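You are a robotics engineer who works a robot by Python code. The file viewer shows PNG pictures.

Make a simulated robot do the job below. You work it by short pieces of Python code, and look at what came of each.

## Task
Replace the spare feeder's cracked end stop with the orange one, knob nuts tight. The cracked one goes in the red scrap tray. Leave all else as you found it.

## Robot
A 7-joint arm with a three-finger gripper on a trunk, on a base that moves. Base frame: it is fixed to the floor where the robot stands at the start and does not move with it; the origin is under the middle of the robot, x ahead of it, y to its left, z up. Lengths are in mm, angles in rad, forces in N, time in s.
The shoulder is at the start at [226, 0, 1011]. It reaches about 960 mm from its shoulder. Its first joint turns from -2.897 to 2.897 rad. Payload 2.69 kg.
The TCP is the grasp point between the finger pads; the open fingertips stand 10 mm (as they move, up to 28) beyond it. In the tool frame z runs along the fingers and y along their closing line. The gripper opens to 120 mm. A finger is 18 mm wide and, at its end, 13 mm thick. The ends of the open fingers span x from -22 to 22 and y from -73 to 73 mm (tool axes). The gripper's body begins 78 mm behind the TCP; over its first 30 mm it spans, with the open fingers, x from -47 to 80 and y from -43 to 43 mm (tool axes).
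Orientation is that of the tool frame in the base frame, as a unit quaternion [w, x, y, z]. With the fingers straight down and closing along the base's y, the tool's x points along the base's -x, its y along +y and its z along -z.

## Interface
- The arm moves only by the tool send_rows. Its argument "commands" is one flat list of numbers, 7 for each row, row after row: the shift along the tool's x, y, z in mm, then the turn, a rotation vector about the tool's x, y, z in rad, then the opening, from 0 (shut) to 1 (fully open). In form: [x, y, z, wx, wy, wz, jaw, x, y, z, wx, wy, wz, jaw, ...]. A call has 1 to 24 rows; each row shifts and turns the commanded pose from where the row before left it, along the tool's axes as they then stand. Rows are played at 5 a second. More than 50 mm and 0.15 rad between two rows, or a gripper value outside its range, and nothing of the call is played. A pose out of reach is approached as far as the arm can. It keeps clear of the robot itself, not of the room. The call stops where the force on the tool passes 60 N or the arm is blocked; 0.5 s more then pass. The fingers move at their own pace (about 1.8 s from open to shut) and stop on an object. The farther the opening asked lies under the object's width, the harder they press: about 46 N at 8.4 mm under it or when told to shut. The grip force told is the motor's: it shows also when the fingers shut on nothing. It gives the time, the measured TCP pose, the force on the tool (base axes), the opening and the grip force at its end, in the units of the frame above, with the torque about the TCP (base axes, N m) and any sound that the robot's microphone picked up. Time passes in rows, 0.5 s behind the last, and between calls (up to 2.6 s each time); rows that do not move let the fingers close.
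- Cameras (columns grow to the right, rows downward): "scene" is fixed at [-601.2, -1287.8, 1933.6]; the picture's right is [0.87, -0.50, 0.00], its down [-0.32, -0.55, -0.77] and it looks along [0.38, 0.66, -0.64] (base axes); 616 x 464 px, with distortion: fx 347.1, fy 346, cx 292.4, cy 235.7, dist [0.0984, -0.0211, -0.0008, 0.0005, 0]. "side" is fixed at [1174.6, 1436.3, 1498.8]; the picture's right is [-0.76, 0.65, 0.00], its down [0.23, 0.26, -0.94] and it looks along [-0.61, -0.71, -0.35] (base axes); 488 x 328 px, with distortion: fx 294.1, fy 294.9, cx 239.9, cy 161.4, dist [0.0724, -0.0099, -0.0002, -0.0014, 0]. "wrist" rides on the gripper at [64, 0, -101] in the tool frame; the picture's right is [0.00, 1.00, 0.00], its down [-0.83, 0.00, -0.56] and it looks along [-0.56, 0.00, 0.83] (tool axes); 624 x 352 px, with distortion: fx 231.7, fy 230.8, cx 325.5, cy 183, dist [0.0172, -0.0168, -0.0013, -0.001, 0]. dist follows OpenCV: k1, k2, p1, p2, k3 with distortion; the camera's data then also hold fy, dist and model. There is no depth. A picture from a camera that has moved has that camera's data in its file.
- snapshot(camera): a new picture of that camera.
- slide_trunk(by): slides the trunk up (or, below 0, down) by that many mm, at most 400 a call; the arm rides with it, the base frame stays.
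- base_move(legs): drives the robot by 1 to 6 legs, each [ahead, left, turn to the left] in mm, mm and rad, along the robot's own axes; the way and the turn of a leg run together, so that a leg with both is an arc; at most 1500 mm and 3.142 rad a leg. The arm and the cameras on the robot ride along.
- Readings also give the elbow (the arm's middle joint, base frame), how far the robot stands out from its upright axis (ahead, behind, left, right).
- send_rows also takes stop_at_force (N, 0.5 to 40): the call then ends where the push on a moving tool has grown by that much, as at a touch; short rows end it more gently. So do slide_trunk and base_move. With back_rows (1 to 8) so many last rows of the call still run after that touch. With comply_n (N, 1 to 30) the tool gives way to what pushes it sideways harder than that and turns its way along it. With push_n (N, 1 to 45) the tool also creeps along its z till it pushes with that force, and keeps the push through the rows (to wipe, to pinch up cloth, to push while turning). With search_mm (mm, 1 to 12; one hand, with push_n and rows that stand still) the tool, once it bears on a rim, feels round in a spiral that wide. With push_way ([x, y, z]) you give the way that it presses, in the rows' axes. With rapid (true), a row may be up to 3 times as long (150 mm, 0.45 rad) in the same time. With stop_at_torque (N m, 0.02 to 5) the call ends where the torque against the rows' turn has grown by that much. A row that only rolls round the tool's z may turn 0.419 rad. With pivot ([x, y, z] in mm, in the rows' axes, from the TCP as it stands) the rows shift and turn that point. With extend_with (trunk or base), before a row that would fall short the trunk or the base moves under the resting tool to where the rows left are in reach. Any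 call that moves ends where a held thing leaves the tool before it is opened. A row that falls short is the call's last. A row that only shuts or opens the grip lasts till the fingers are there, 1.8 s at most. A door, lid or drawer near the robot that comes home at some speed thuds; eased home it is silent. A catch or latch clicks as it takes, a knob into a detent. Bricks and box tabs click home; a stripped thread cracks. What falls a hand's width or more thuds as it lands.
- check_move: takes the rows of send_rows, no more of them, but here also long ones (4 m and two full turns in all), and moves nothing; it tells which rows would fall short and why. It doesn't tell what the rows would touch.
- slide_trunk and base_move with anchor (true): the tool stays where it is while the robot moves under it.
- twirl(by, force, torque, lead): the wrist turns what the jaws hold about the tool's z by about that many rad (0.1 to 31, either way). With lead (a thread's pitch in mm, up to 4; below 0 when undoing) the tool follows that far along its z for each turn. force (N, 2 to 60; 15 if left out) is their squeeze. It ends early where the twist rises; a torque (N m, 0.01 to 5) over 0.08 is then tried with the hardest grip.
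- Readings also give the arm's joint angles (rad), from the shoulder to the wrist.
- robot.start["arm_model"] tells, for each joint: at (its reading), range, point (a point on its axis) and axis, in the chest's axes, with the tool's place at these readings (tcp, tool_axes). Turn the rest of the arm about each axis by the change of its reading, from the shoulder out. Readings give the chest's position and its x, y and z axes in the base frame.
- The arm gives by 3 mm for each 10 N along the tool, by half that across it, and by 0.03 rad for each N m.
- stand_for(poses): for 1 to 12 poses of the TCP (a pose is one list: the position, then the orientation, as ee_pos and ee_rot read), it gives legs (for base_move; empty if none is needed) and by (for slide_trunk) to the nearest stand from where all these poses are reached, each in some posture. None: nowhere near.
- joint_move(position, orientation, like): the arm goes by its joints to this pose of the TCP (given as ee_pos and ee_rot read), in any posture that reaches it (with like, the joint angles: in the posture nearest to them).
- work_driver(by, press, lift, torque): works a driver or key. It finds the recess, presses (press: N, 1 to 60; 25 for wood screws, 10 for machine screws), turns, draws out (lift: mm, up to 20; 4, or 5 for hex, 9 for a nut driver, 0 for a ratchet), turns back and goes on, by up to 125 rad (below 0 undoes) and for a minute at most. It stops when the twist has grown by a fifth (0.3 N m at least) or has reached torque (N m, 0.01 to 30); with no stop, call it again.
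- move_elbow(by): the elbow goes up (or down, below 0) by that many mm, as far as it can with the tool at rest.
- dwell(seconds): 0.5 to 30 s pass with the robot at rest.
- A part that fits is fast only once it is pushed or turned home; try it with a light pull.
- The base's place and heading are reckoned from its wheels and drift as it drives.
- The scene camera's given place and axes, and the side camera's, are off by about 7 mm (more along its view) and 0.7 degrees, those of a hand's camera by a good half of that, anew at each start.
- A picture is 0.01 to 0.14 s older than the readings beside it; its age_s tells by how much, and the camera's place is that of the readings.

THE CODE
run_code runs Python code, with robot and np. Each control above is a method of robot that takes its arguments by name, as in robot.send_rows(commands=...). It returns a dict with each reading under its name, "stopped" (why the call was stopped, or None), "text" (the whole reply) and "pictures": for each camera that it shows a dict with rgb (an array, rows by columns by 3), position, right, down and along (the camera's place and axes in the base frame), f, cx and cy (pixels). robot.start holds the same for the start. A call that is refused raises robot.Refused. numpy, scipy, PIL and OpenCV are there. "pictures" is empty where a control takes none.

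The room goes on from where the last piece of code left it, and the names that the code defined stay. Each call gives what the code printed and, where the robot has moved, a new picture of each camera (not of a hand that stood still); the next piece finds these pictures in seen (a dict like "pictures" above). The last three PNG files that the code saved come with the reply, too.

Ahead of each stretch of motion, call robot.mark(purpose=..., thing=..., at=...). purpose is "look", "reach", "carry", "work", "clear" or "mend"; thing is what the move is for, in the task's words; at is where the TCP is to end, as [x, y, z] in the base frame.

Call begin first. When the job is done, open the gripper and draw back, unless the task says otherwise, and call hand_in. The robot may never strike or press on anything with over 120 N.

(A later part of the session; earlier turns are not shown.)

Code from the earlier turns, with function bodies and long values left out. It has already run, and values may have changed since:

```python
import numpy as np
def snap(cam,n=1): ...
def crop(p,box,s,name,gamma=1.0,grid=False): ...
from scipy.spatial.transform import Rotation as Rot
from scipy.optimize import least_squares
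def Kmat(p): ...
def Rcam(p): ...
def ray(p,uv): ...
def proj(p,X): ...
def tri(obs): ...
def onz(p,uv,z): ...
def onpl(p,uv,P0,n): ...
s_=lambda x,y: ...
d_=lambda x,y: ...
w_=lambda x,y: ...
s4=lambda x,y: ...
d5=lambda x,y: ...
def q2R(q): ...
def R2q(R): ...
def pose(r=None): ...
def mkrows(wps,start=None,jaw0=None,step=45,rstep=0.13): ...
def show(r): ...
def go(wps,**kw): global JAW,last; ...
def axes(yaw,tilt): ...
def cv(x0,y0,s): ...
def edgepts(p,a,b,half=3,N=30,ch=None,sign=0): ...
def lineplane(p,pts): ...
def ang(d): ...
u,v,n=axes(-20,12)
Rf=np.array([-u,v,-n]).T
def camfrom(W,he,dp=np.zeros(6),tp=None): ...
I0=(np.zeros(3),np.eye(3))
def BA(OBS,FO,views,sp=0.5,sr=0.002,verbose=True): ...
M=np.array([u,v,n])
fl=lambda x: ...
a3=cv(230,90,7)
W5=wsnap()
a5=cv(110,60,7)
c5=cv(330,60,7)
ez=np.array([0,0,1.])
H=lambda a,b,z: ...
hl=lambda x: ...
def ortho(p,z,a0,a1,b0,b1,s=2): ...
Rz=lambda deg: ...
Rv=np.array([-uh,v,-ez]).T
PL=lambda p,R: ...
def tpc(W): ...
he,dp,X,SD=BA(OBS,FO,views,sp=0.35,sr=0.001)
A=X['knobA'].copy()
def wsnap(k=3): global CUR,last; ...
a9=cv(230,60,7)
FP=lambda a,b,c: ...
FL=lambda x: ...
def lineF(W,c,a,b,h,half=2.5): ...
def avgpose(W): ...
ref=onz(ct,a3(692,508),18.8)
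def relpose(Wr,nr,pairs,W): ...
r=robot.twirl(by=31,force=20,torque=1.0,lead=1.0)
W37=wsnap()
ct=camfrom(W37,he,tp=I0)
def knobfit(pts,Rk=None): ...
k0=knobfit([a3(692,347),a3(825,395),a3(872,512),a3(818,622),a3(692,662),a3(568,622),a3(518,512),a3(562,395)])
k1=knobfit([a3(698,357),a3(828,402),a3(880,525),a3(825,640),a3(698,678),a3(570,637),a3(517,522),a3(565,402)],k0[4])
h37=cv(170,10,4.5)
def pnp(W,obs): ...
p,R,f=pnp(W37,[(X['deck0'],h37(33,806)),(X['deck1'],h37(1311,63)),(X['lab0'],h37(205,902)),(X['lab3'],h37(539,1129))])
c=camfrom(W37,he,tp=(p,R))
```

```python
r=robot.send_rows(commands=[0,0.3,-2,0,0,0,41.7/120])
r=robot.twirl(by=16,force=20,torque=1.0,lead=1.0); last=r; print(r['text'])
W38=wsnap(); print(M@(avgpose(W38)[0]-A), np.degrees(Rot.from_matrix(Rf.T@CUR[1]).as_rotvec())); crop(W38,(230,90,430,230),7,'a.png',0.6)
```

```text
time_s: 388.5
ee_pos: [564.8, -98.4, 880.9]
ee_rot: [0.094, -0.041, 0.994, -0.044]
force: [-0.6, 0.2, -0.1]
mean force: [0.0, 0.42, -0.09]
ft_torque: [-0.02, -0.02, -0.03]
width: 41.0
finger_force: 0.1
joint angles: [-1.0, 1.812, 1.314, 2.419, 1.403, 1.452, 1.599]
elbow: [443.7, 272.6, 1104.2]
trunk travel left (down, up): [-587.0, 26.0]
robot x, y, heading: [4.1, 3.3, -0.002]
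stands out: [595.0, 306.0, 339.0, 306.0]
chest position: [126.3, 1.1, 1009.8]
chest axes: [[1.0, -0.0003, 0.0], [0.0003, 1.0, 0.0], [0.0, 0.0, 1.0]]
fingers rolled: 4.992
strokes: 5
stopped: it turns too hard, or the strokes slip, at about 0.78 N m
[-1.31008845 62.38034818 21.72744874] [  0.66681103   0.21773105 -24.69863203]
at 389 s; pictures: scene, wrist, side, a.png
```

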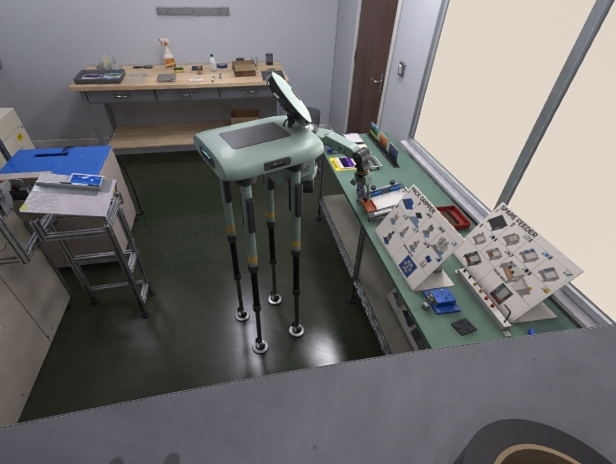

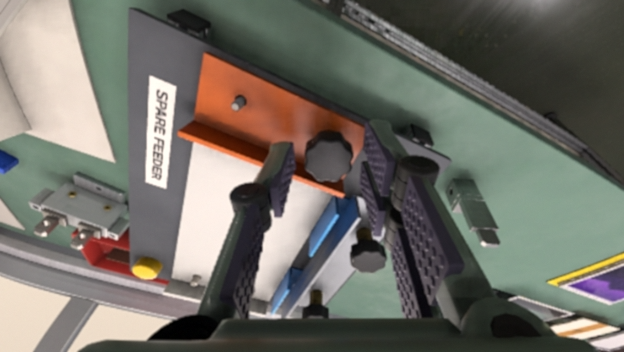

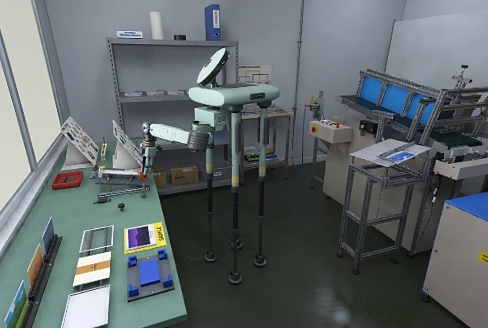

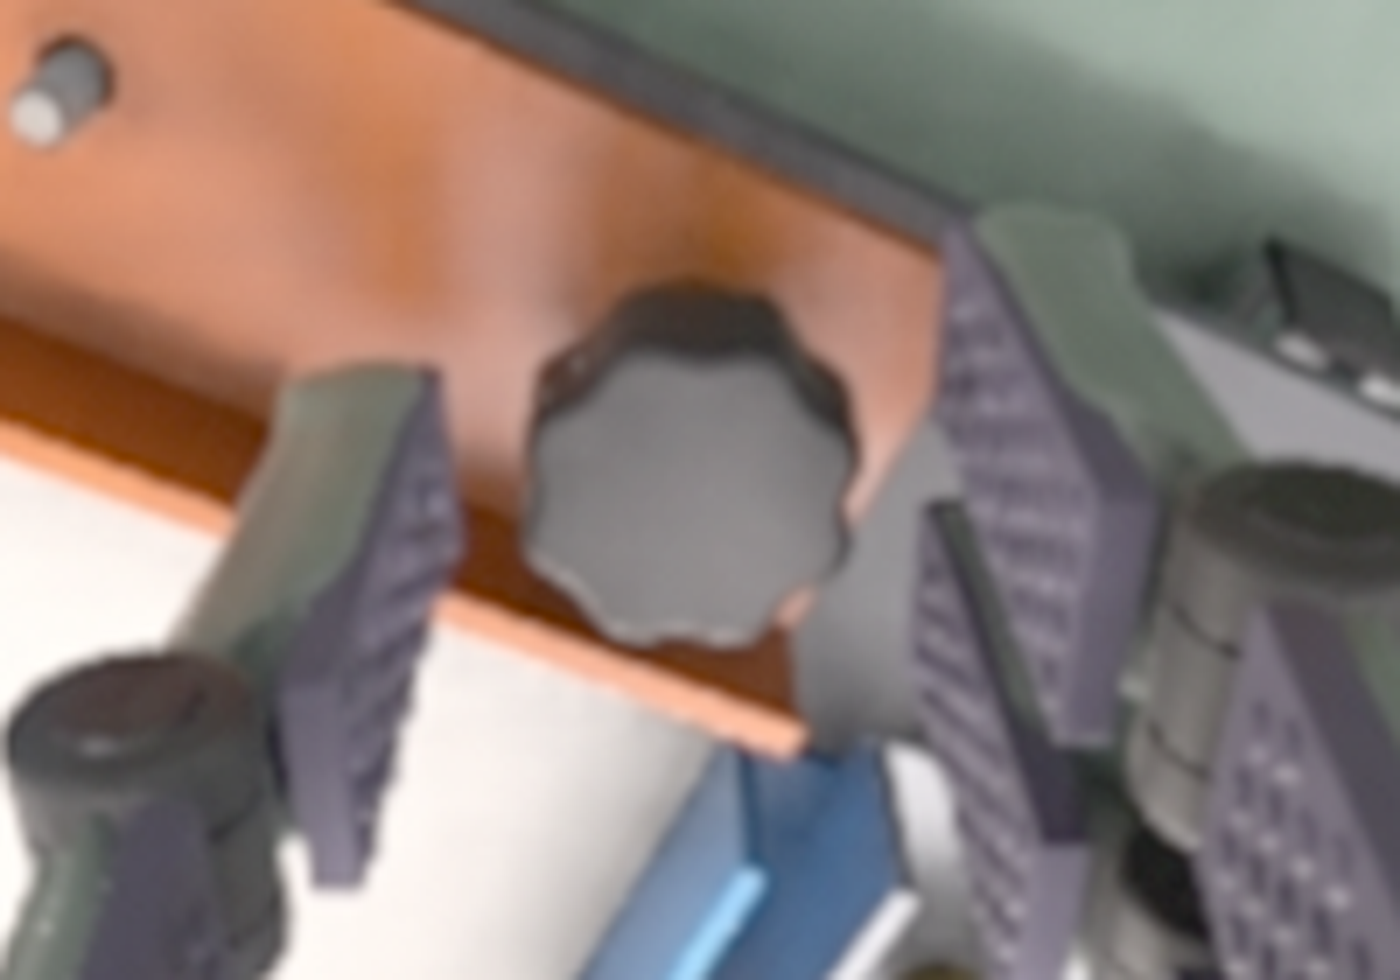

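```python
ct=camfrom(W38,he,tp=I0)
pts=[a3(768,352),a3(853,455),a3(843,562),a3(748,645),a3(615,641),a3(527,555),a3(535,440),a3(635,345)]
k1=knobfit(pts,15.2); p,R=avgpose(W38); print(k1.round(2),'top',M@(p+R@k1[:3]-A))
c=camfrom(W38,he,tp=(p,R)); print('stud A',FL(onpl(c,a3(40,120),FP(0,0,-19),n)),FL(onpl(c,a3(76,75),FP(0,0,-33.5),n)),'by axis',FL(onpl(c,a3(690,503),FP(-1,62.4,0),R[:,0])))
Rn=Rv@Rz(-90); NAp=H(129.6,331.5,830.4); JAW=42
robot.mark(purpose='clear',thing='second knob nut',at=[float(x) for x in p+n*30])
r=go([(p+n*28,R,42,14)],start=(p,R))
robot.mark(purpose='reach',thing='first knob nut',at=[float(x) for x in NAp])
r=go([(H(20,110,935),Rf@Rz(-42),42),(H(110,290,920),Rv@Rz(-85),42),(NAp+ez*50,Rn,42),(NAp+ez*28,Rn,42)],start=(p+n*28,R))
W39=wsnap(); print(hl(avgpose(W39)[0])); crop(W39,(230,60,430,230),7,'a.png',0.6)
```

```text
[-2.3  -0.03 22.73  0.44 15.  ] top [ 0.76203258 63.06733182 -1.01314357]
stud A [ -0.77   0.32 -19.  ] [ -0.31  -0.98 -33.5 ] by axis [-0.91 62.23  2.24]
time_s: 389.6
ee_pos: [558.6, -95.7, 910.0]
ee_rot: [0.094, -0.042, 0.994, -0.044]
force: [0.7, -0.1, 0.3]
ft_torque: [0.01, 0.01, -0.03]
width: 41.0
finger_force: 0.1
joint angles: [-1.016, 1.836, 1.229, 2.407, 1.323, 1.489, 1.613]
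elbow: [435.7, 274.6, 1115.0]
joints allow a turn about the tool's z of: [1.396, -4.712]
trunk travel left (down, up): [-587.0, 26.0]
robot x, y, heading: [4.1, 3.3, -0.002]
stands out: [589.0, 306.0, 339.0, 306.0]
chest position: [126.4, 1.1, 1009.8]
chest axes: [[1.0, -0.0003, -0.0001], [0.0003, 1.0, 0.0], [0.0001, 0.0, 1.0]]
time_s: 392.4
ee_pos: [783.7, 107.5, 857.5]
ee_rot: [0.0, -0.574, 0.819, -0.002]
force: [0.1, 0.1, -0.1]
ft_torque: [0.03, -0.04, 0.02]
width: 41.0
finger_force: 0.0
joint angles: [-0.955, 1.778, 1.58, 1.504, 1.361, 1.574, 1.368]
elbow: [455.0, 267.4, 1086.5]
joints allow a turn about the tool's z of: [1.571, -4.538]
trunk travel left (down, up): [-587.0, 26.0]
robot x, y, heading: [4.1, 3.3, -0.002]
stands out: [833.0, 306.0, 339.0, 306.0]
chest position: [126.3, 1.0, 1009.8]
chest axes: [[1.0, -0.0004, 0.0], [0.0004, 1.0, 0.0001], [0.0, -0.0001, 1.0]]
[130.2 331.5 858.2]
at 392 s; pictures: scene, wrist, side, a.png
```

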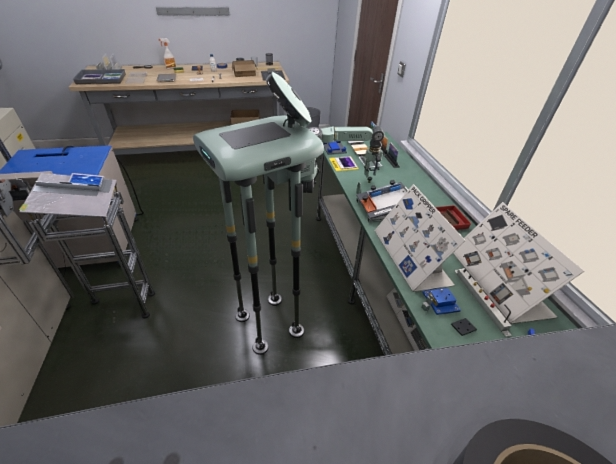

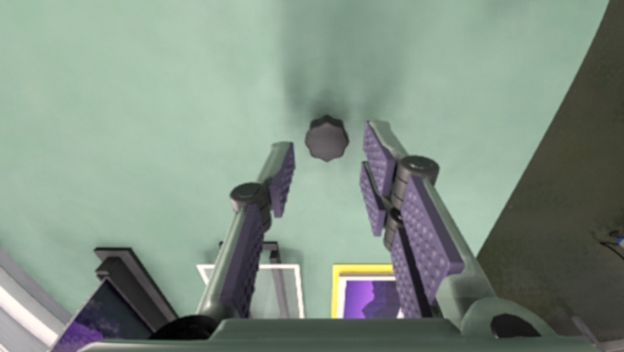

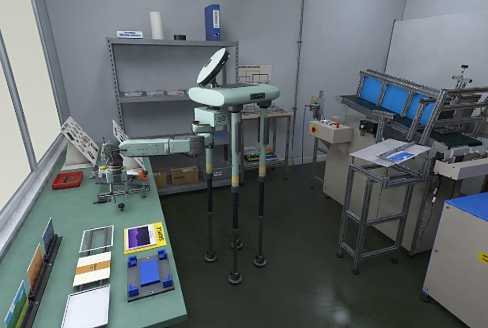

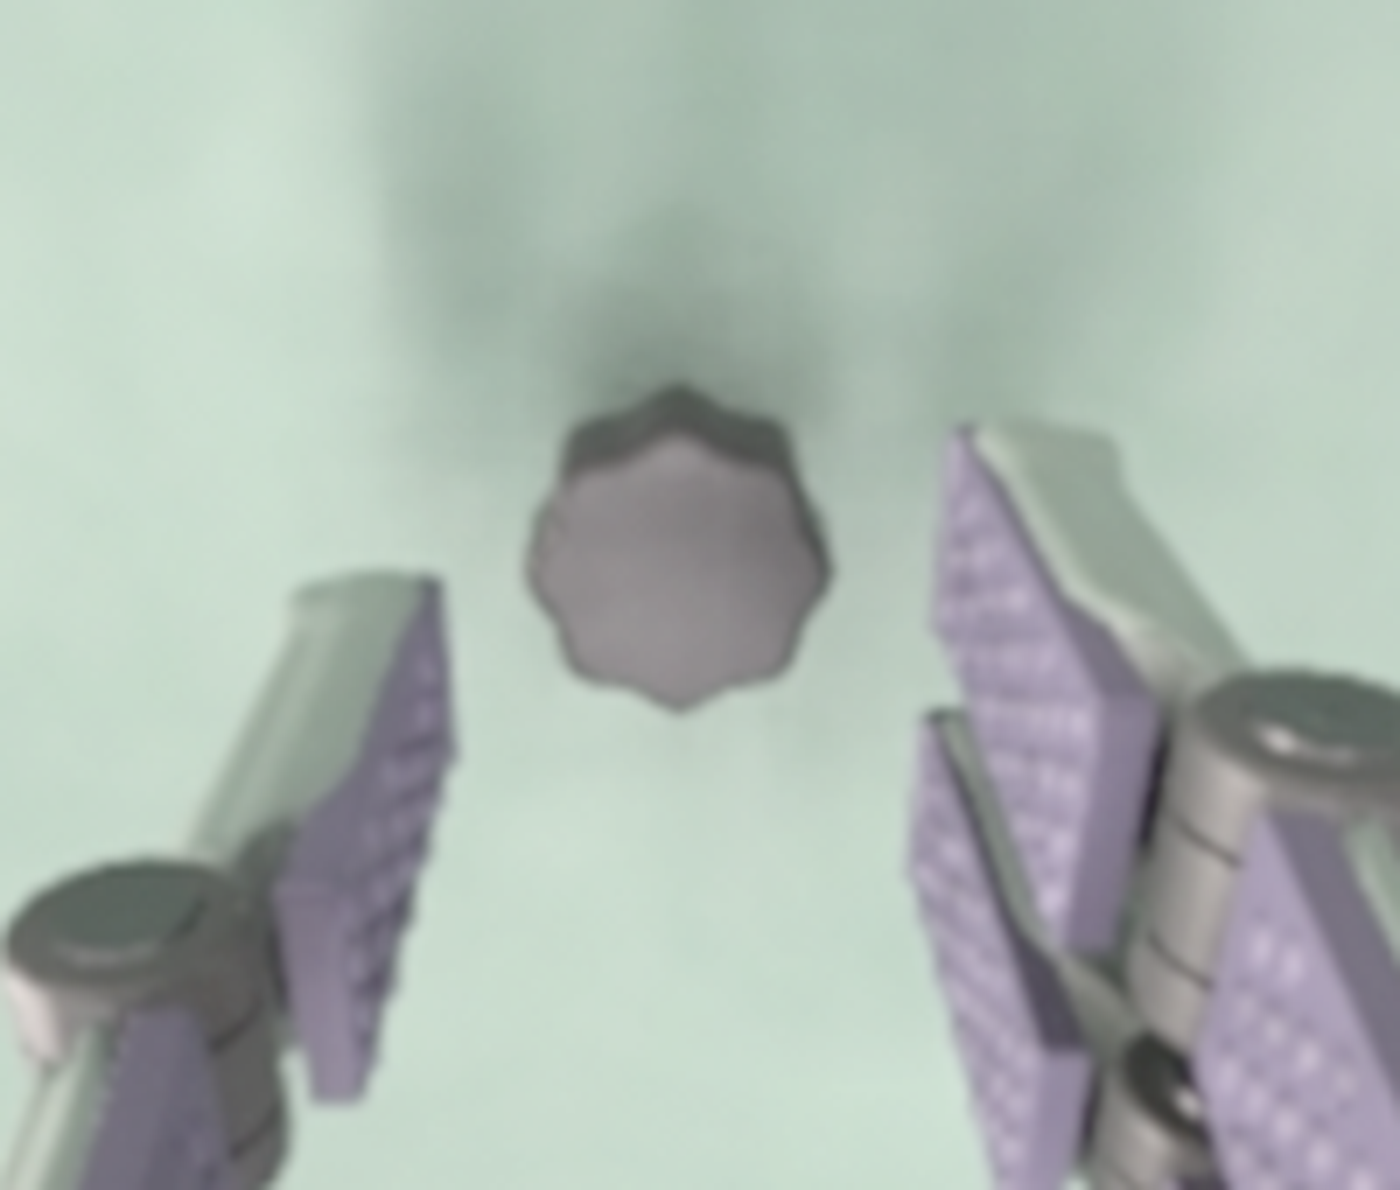

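```python
ct=camfrom(W39,he,tp=I0)
dz=avgpose(W39)[0][2]-830.4
k=onz(ct,a9(679,578),18.8+dz); d=k-ref; print(k,d)
r=robot.send_rows(commands=[float(d[0]),float(d[1]),12,0,0,0,41/120, 0,0,10,0,0,0,39/120, 0,0,float(d[2]-22.6),0,0,0,37/120],stop_at_force=5); last=r; print(r['stopped'],r['force'])
W40=wsnap(); print(hl(avgpose(W40)[0])); crop(W40,(230,90,430,230),7,'a.png',0.6)
```

```text
[-0.19941925 -0.90976807 46.57084044] [ 0.32398129 -0.94550588 27.77084044]
None [-0.7, -0.1, 0.3]
[130.9 331.4 830.4]
at 394 s; pictures: scene, wrist, side, a.png
```

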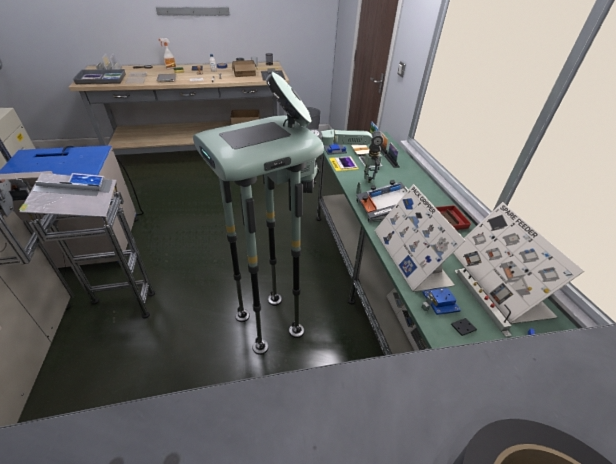

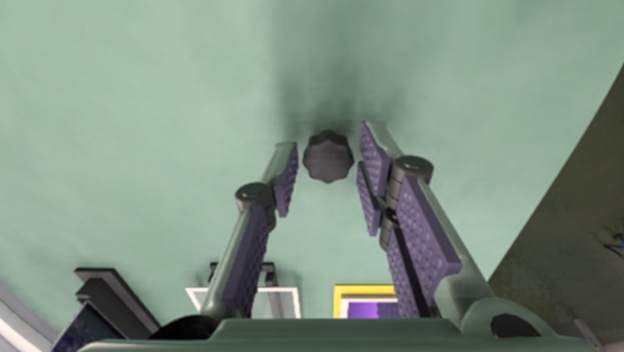

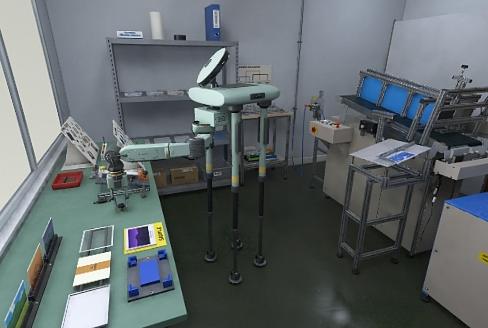

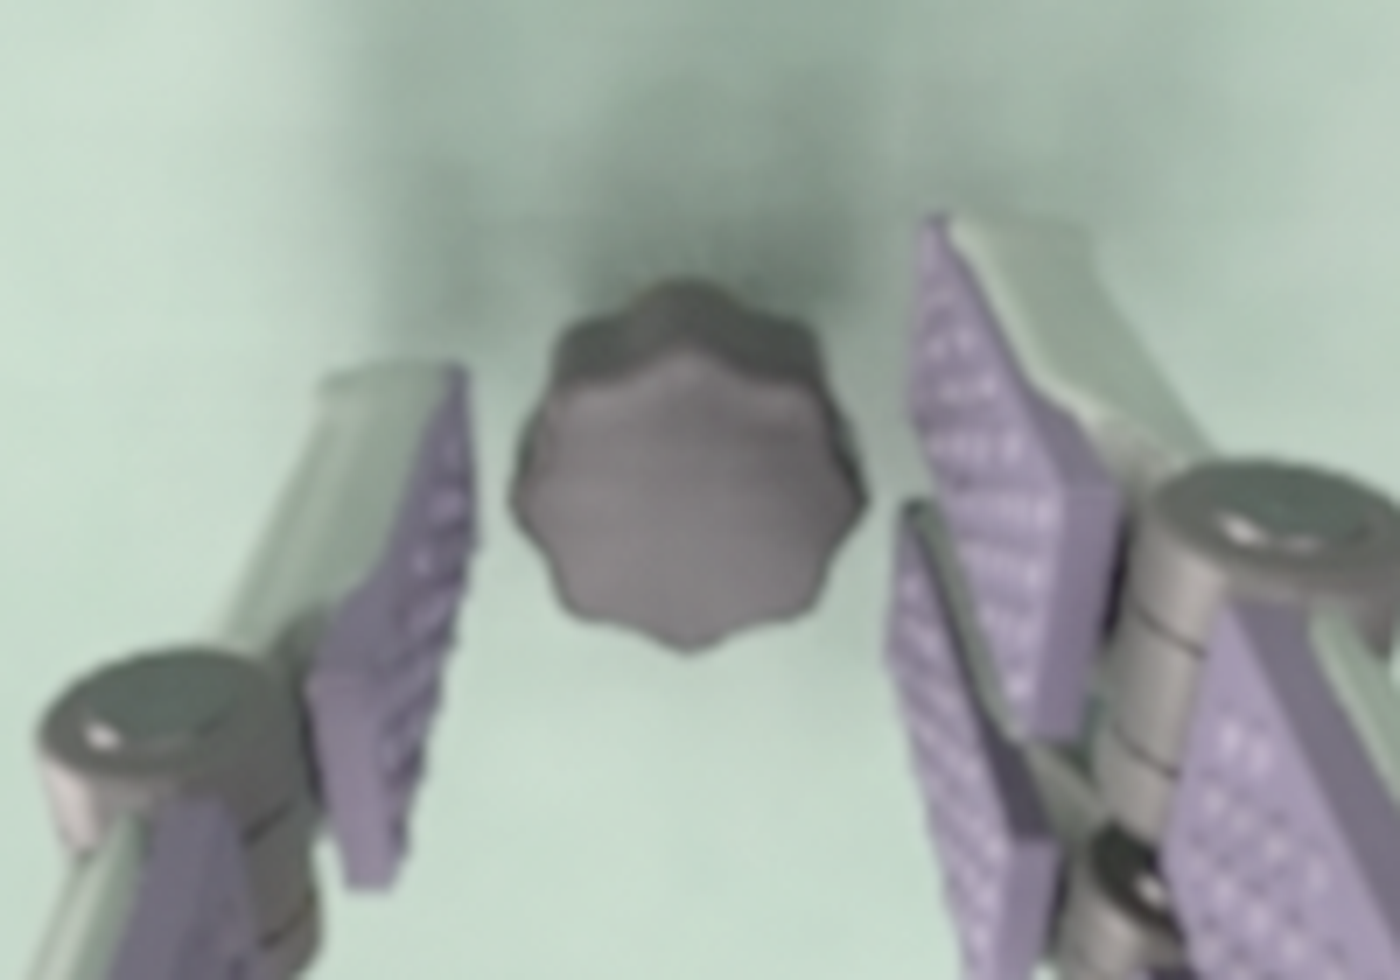

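```python
r=robot.send_rows(commands=[0,0,0,0,0,0,0]); last=r; JAW=0; print(r['width'],r['finger_force'],r['force'])
p,R=avgpose(W40); Ra=Rf@Rz(-180)
robot.mark(purpose='carry',thing='first knob nut',at=[float(x) for x in FP(-0.8,0,23)])
r=go([(p+ez*45,R,0,23),(H(110,290,945),Rv@Rz(-103),0),(H(5,50,952),Rf@Rz(-170),0),(FP(-0.8,0,66),Ra,0),(FP(-0.8,0,42),Ra,0,12)],start=(p,R))
W41=wsnap(); print(M@(avgpose(W41)[0]-A),np.degrees(Rot.from_matrix(Ra.T@avgpose(W41)[1]).as_rotvec())); crop(W41,(110,60,330,200),7,'a.png',0.6); crop(W41,(230,60,450,200),7,'b.png',0.6)
```

```text
28.0 45.6 [-0.4, 0.3, 0.5]
time_s: 399.0
ee_pos: [539.8, -154.9, 901.3]
ee_rot: [0.02, 0.98, -0.173, 0.099]
force: [-0.3, -0.5, -0.3]
ft_torque: [-0.05, -0.03, 0.0]
width: 28.0
finger_force: 45.8
joint angles: [-0.813, 1.883, 1.274, 2.403, 1.339, 1.471, -1.292]
elbow: [487.6, 222.4, 1130.1]
joints allow a turn about the tool's z of: [4.363, -1.745]
trunk travel left (down, up): [-587.0, 26.0]
robot x, y, heading: [4.1, 3.3, -0.002]
stands out: [601.0, 306.0, 306.0, 306.0]
chest position: [126.3, 1.0, 1010.7]
chest axes: [[1.0, -0.0003, 0.0], [0.0003, 1.0, 0.0], [0.0, 0.0, 1.0]]
[-1.20009238  1.6469935  42.40047681] [-0.31055896 -0.38248358  0.11577314]
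at 399 s; pictures: scene, wrist, side, a.png, b.png
```

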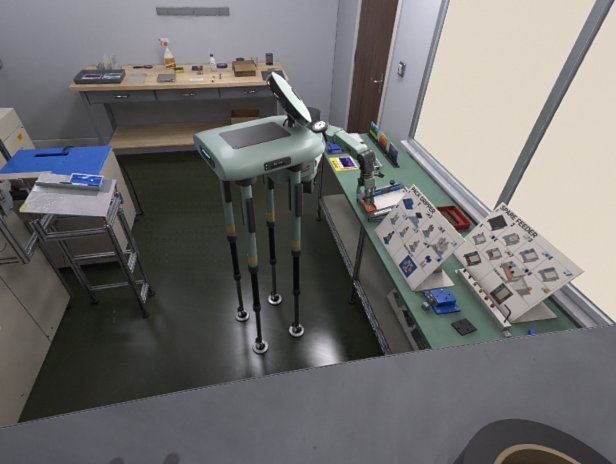

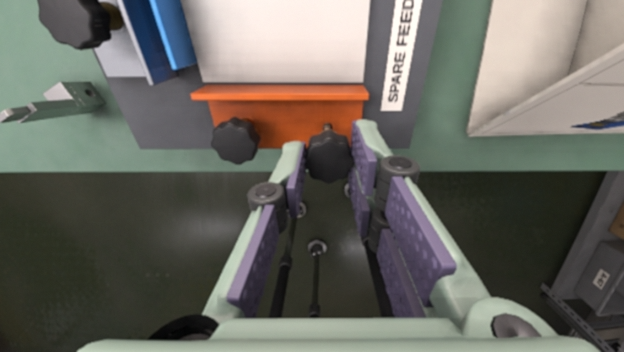

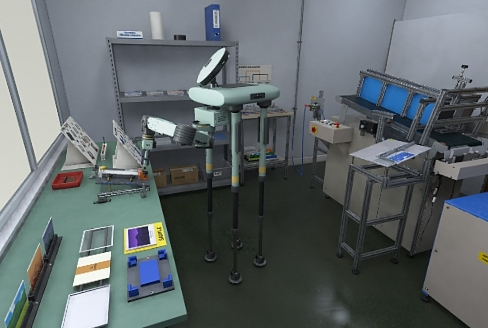

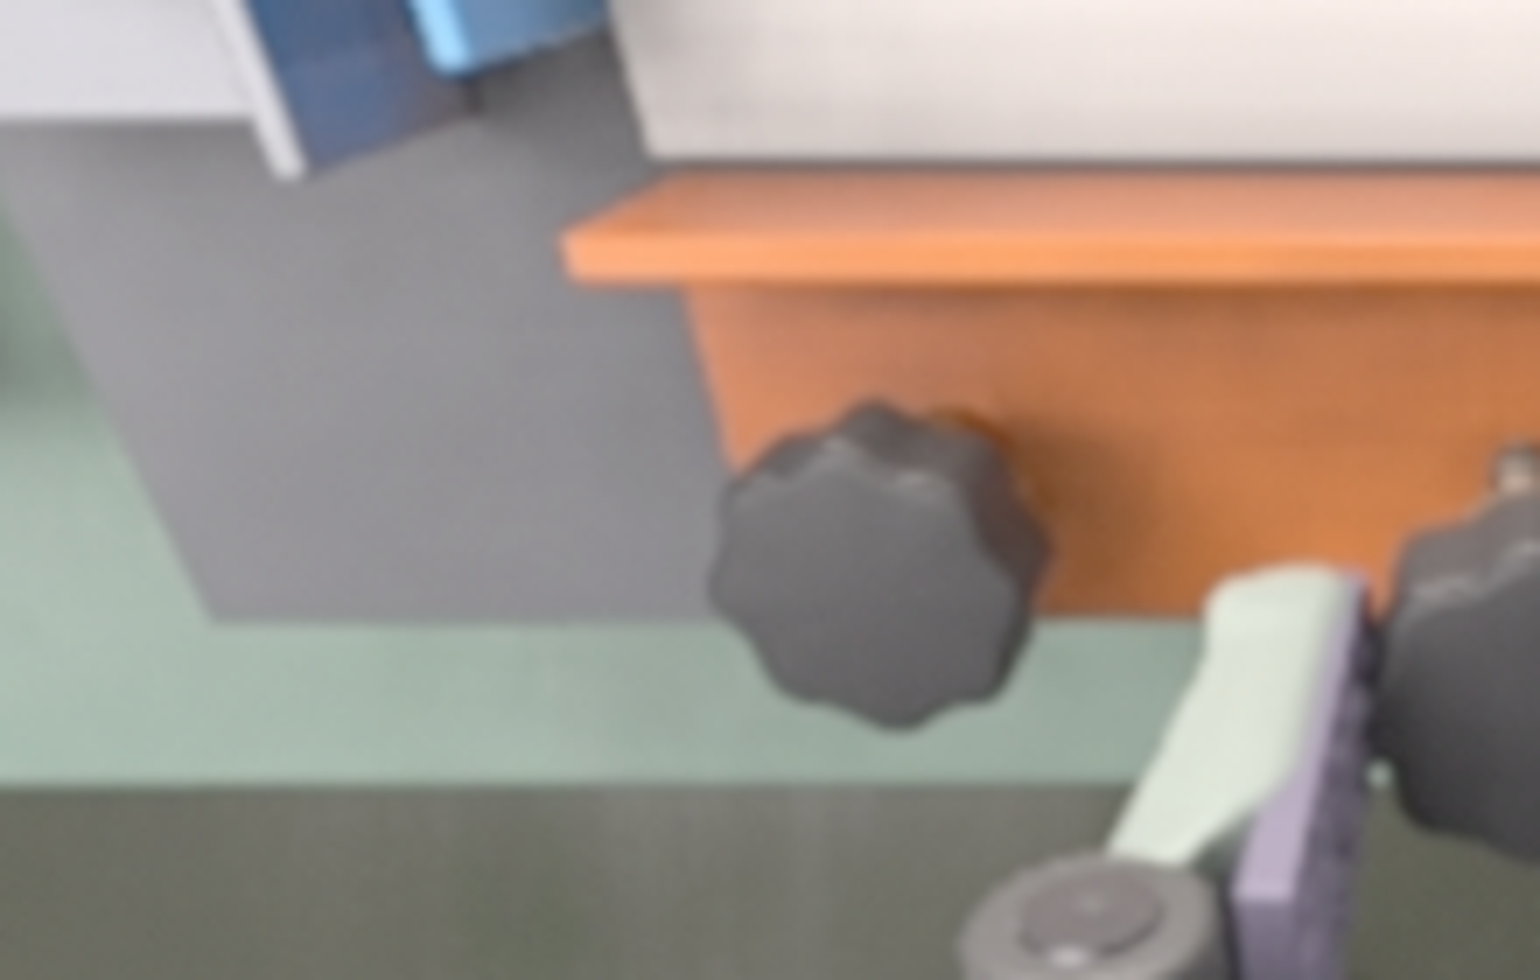

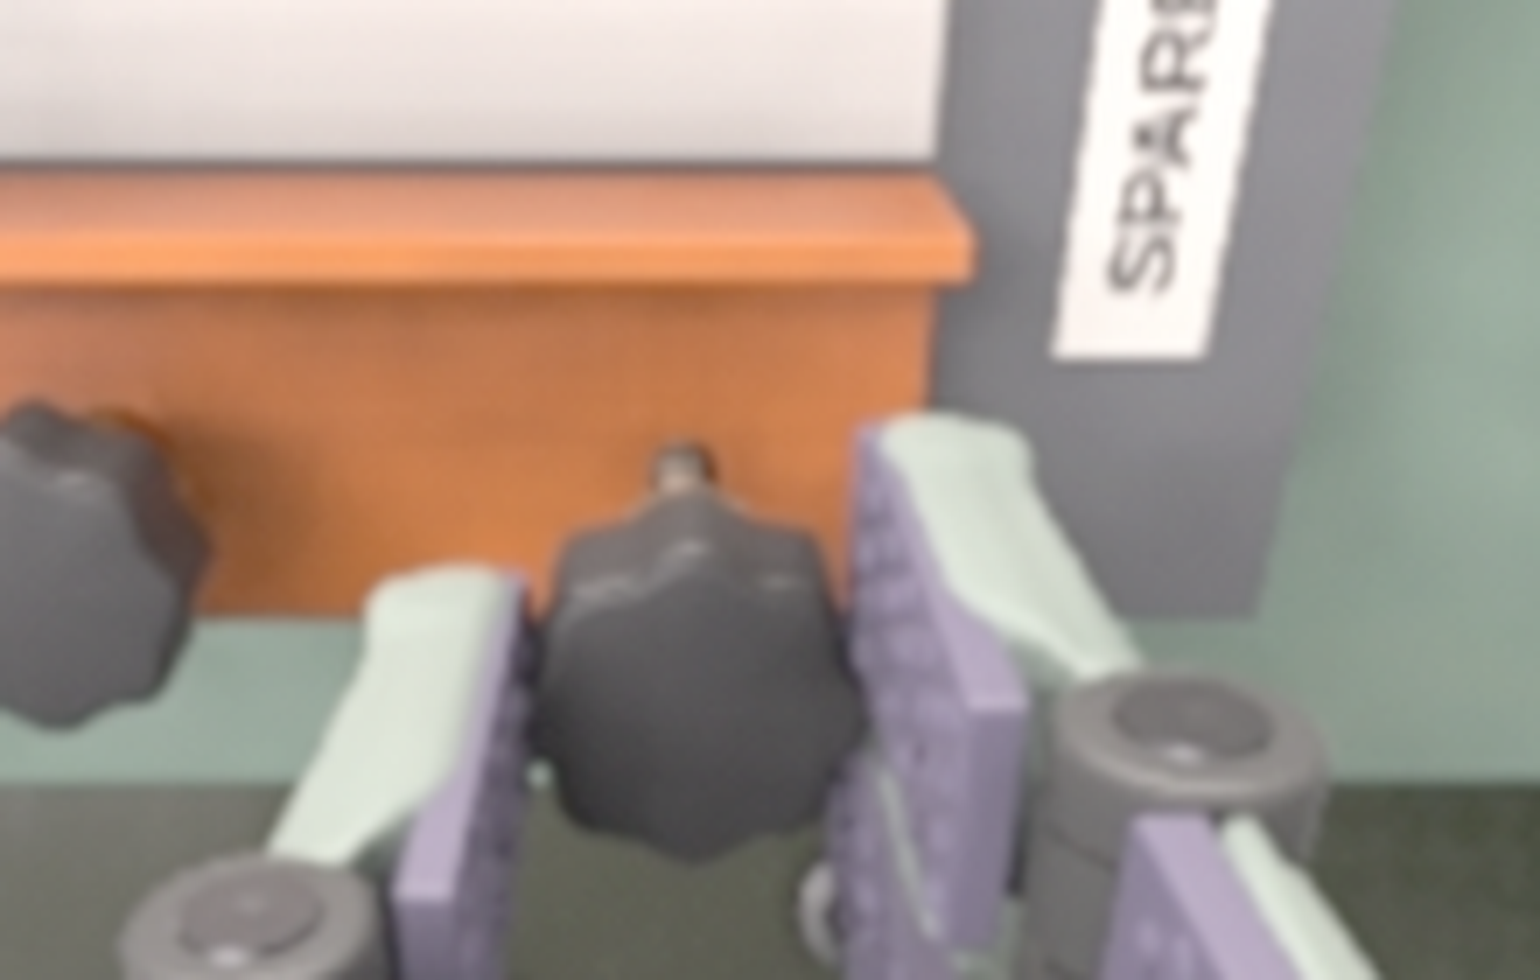

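```python
pairs=[(c5(577,436),a9(1205,358),-37.5),(c5(409,433),a9(1051,358),-37.5),(a5(78,693),a5(212,623),-38),(a5(560,194),a5(650,157),-34),(c5(278,215),a9(937,161),-34),(a5(120,222),a5(287,180),-4.5),(a5(305,100),a5(455,72),-12)]
x,f=relpose(W5,19.6,pairs,W41); print(x[:3].round(2),np.degrees(x[3:]).round(2),f.round(1))
Q=Rot.from_rotvec(x[3:]); tip=Q.apply([-0.5,0,38.6])+x[:3]; print('stud tip in tool',tip)
ct=camfrom(W41,he,tp=I0)
print('hole',onz(ct,a9(683,469),42.4+33.5),'held knob',onz(ct,a9(692,710),19.3))
kb=onz(ct,a5(868,603),42.4); print('knob B now',kb,'then',Q.apply(onz(ct,a5(787,697),19.6))+x[:3])
```

```text
[-0.16 -0.7  22.31] [ 0.22  0.26 -0.77] [ 0.7  0.5  2.   0.2 -0.9 -0.   2.   0.4 -2.9 -0.4  2.5 -0.4 -3.2 -0.1
  0.8  0.9]
stud tip in tool [-0.48882955 -0.84066635 60.91168146]
hole [-1.27760126e-02 -2.96669781e-01  7.59000000e+01] held knob [-0.0295753  0.0384892 19.3      ]
knob B now [ -0.9862965 -63.4696248  42.4      ] then [  0.1211337  -63.15786162  41.67169923]
at 399 s; pictures: none, as the robot has not moved
```

```python
r=robot.send_rows(commands=[-0.2,-0.6,5,0,0,0,0]+[0,0,2,0,0,0,0]*9,stop_at_force=4); last=r; print(r['text'])
W42=wsnap(); print(M@(avgpose(W42)[0]-A), CUR[1].T@np.array(r['force'])); crop(W42,(230,90,430,230),7,'a.png',0.6)
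```

```text
time_s: 401.6
ee_pos: [543.6, -156.0, 880.7]
ee_rot: [0.019, 0.98, -0.173, 0.1]
force: [0.1, 1.0, 0.2]
ft_torque: [0.02, 0.01, 0.01]
width: 28.0
finger_force: 46.2
joint angles: [-0.803, 1.868, 1.335, 2.412, 1.395, 1.443, -1.302]
elbow: [488.7, 223.4, 1123.4]
joints allow a turn about the tool's z of: [4.189, -1.745]
trunk travel left (down, up): [-588.0, 25.0]
robot x, y, heading: [4.1, 3.3, -0.002]
stands out: [605.0, 306.0, 306.0, 306.0]
chest position: [126.3, 1.1, 1010.7]
chest axes: [[1.0, -0.0004, 0.0], [0.0004, 1.0, 0.0], [0.0, 0.0, 1.0]]
stopped in row 10: the force on the tool changed by as much as was asked; the commanded pose now lies on the row's line, as far along as the tool got
[-2.12803172  1.64228678 22.27924528] [-0.20337543 -0.97296271 -0.24896183]
at 402 s; pictures: scene, wrist, side, a.png
```

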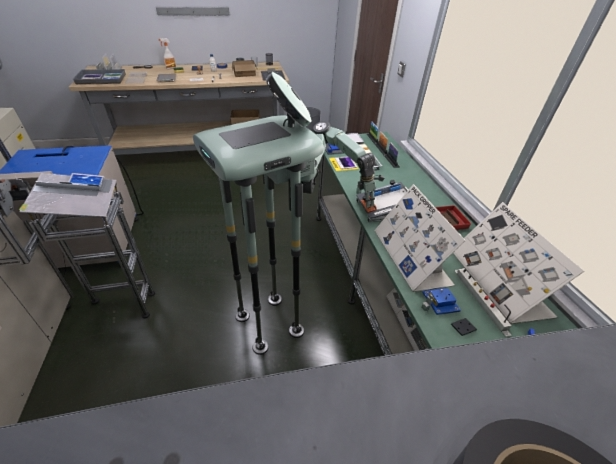

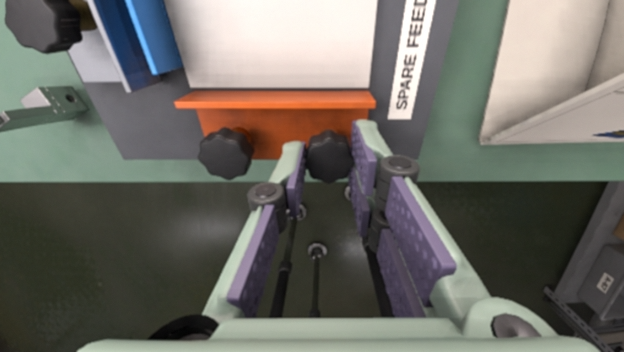

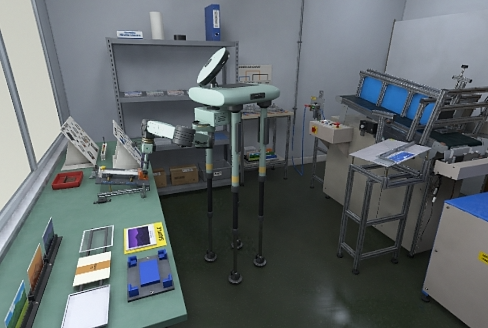

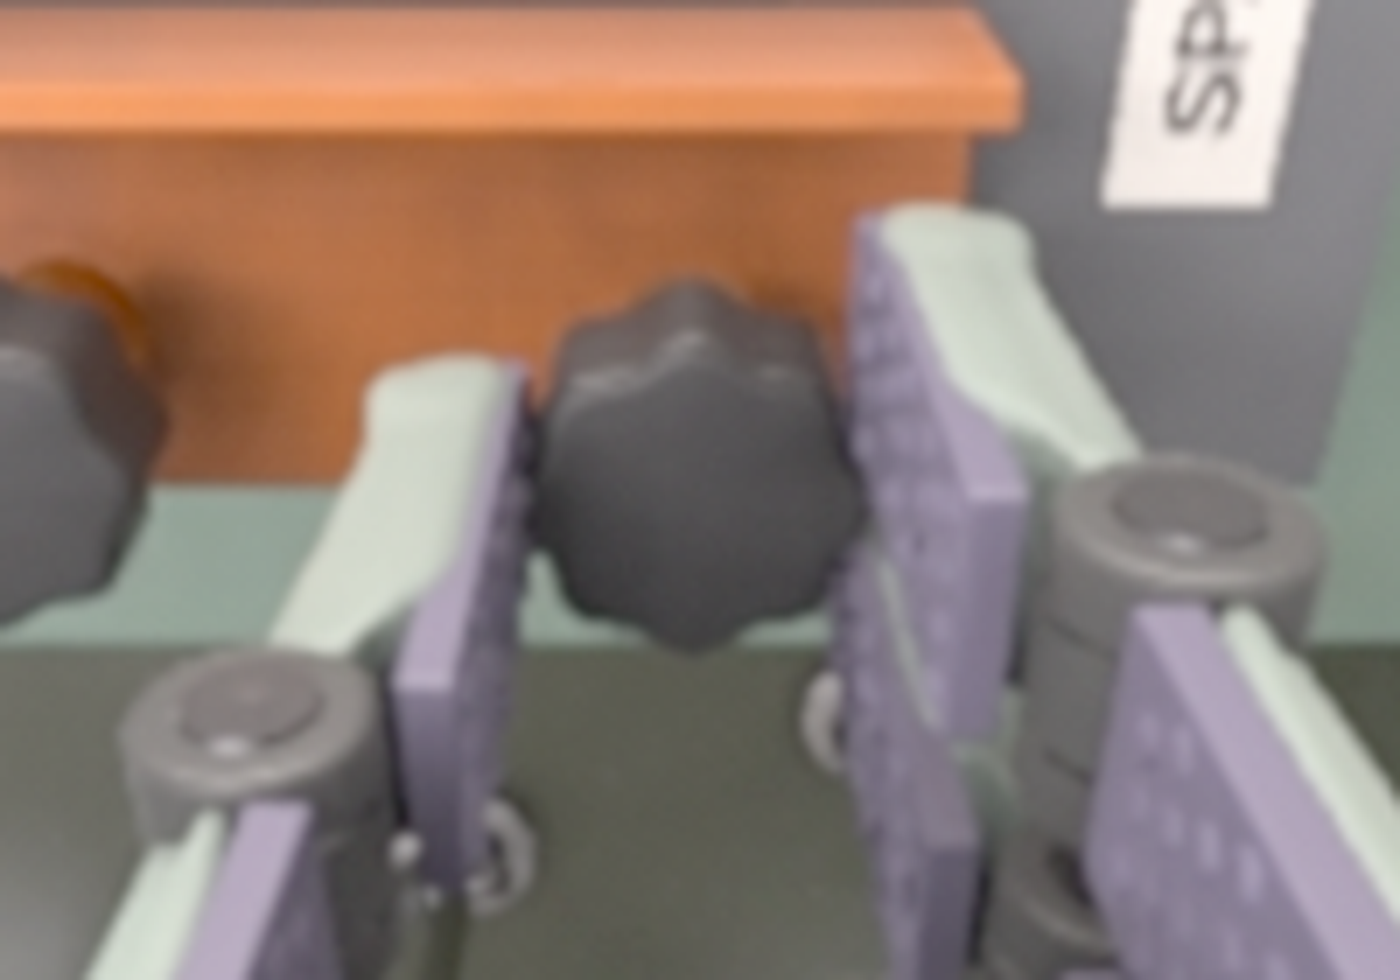

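```python
robot.mark(purpose='work',thing='first knob nut',at=[float(x) for x in FP(-1.5,1,18.8)])
r=robot.twirl(by=31,force=20,torque=1.0,lead=0.8); last=r; print(r['text'])
W43=wsnap(); print(M@(avgpose(W43)[0]-A), np.degrees(Rot.from_matrix(Rf.T@CUR[1]).as_rotvec())); crop(W43,(230,90,430,230),7,'a.png',0.6)
```

```text
time_s: 459.9
ee_pos: [544.4, -156.0, 878.7]
ee_rot: [0.102, 0.504, 0.857, 0.026]
force: [-0.2, 0.2, 0.3]
mean force: [-0.03, -0.16, -0.09]
ft_torque: [-0.02, 0.04, -0.03]
width: 41.0
finger_force: 0.1
joint angles: [-0.764, 1.784, 1.314, 2.416, 1.449, 1.543, 2.522]
elbow: [505.3, 217.3, 1096.5]
trunk travel left (down, up): [-588.0, 25.0]
robot x, y, heading: [4.1, 3.3, -0.002]
stands out: [588.0, 306.0, 306.0, 306.0]
chest position: [126.3, 1.1, 1010.7]
chest axes: [[1.0, -0.0003, 0.0], [0.0003, 1.0, 0.0], [0.0, 0.0, 1.0]]
fingers rolled: 19.548
strokes: 7
[-1.43432893  0.9452339  19.21728084] [-0.90920181  0.17659871 40.93995666]
at 460 s; pictures: scene, wrist, side, a.png
```

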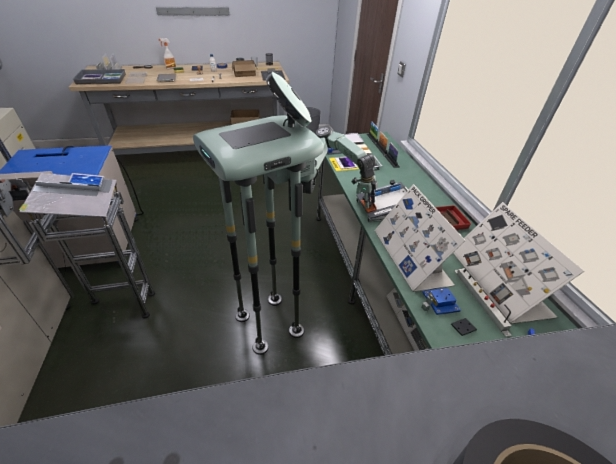

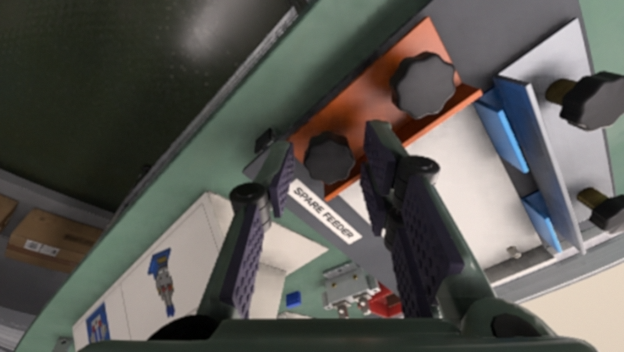

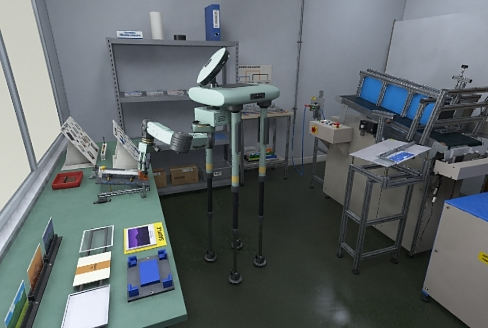

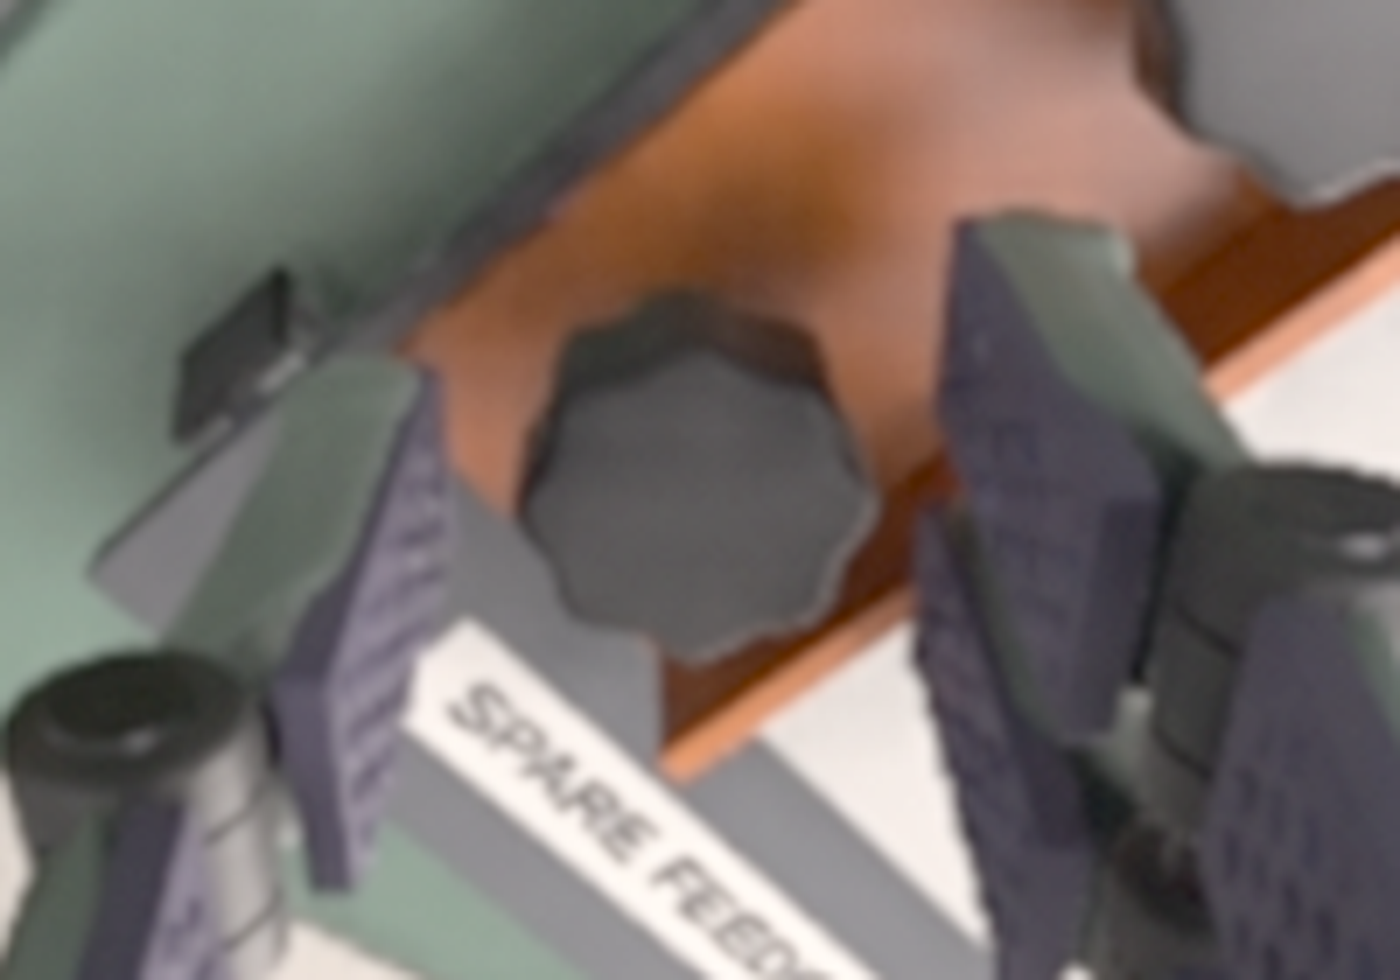

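```python
r=robot.twirl(by=16,force=20,torque=1.0,lead=0.8); last=r; print(r['text'])
W44=wsnap(); print(M@(avgpose(W44)[0]-A), np.degrees(Rot.from_matrix(Rf.T@CUR[1]).as_rotvec())); crop(W44,(230,90,430,230),7,'a.png',0.6)
```

```text
time_s: 512.1
ee_pos: [544.4, -156.4, 881.5]
ee_rot: [0.09, -0.173, 0.979, -0.052]
force: [0.5, 0.2, 0.0]
mean force: [0.2, -0.09, -0.03]
ft_torque: [0.0, 0.02, -0.03]
width: 41.7
finger_force: 0.1
joint angles: [-0.806, 1.89, 1.34, 2.414, 1.391, 1.422, 1.138]
elbow: [485.4, 215.5, 1128.6]
trunk travel left (down, up): [-588.0, 25.0]
robot x, y, heading: [4.1, 3.3, -0.002]
stands out: [575.0, 306.0, 306.0, 306.0]
chest position: [126.3, 1.1, 1010.7]
chest axes: [[1.0, -0.0003, 0.0], [0.0003, 1.0, 0.0], [0.0, 0.0, 1.0]]
fingers rolled: 7.679
strokes: 6
stopped: it turns too hard, or the strokes slip, at about 0.80 N m
[-0.99261107  1.51420156 22.90790624] [ 1.40273864e-03  4.23759752e-02 -3.99405940e+01]
at 512 s; pictures: scene, wrist, side, a.png
```

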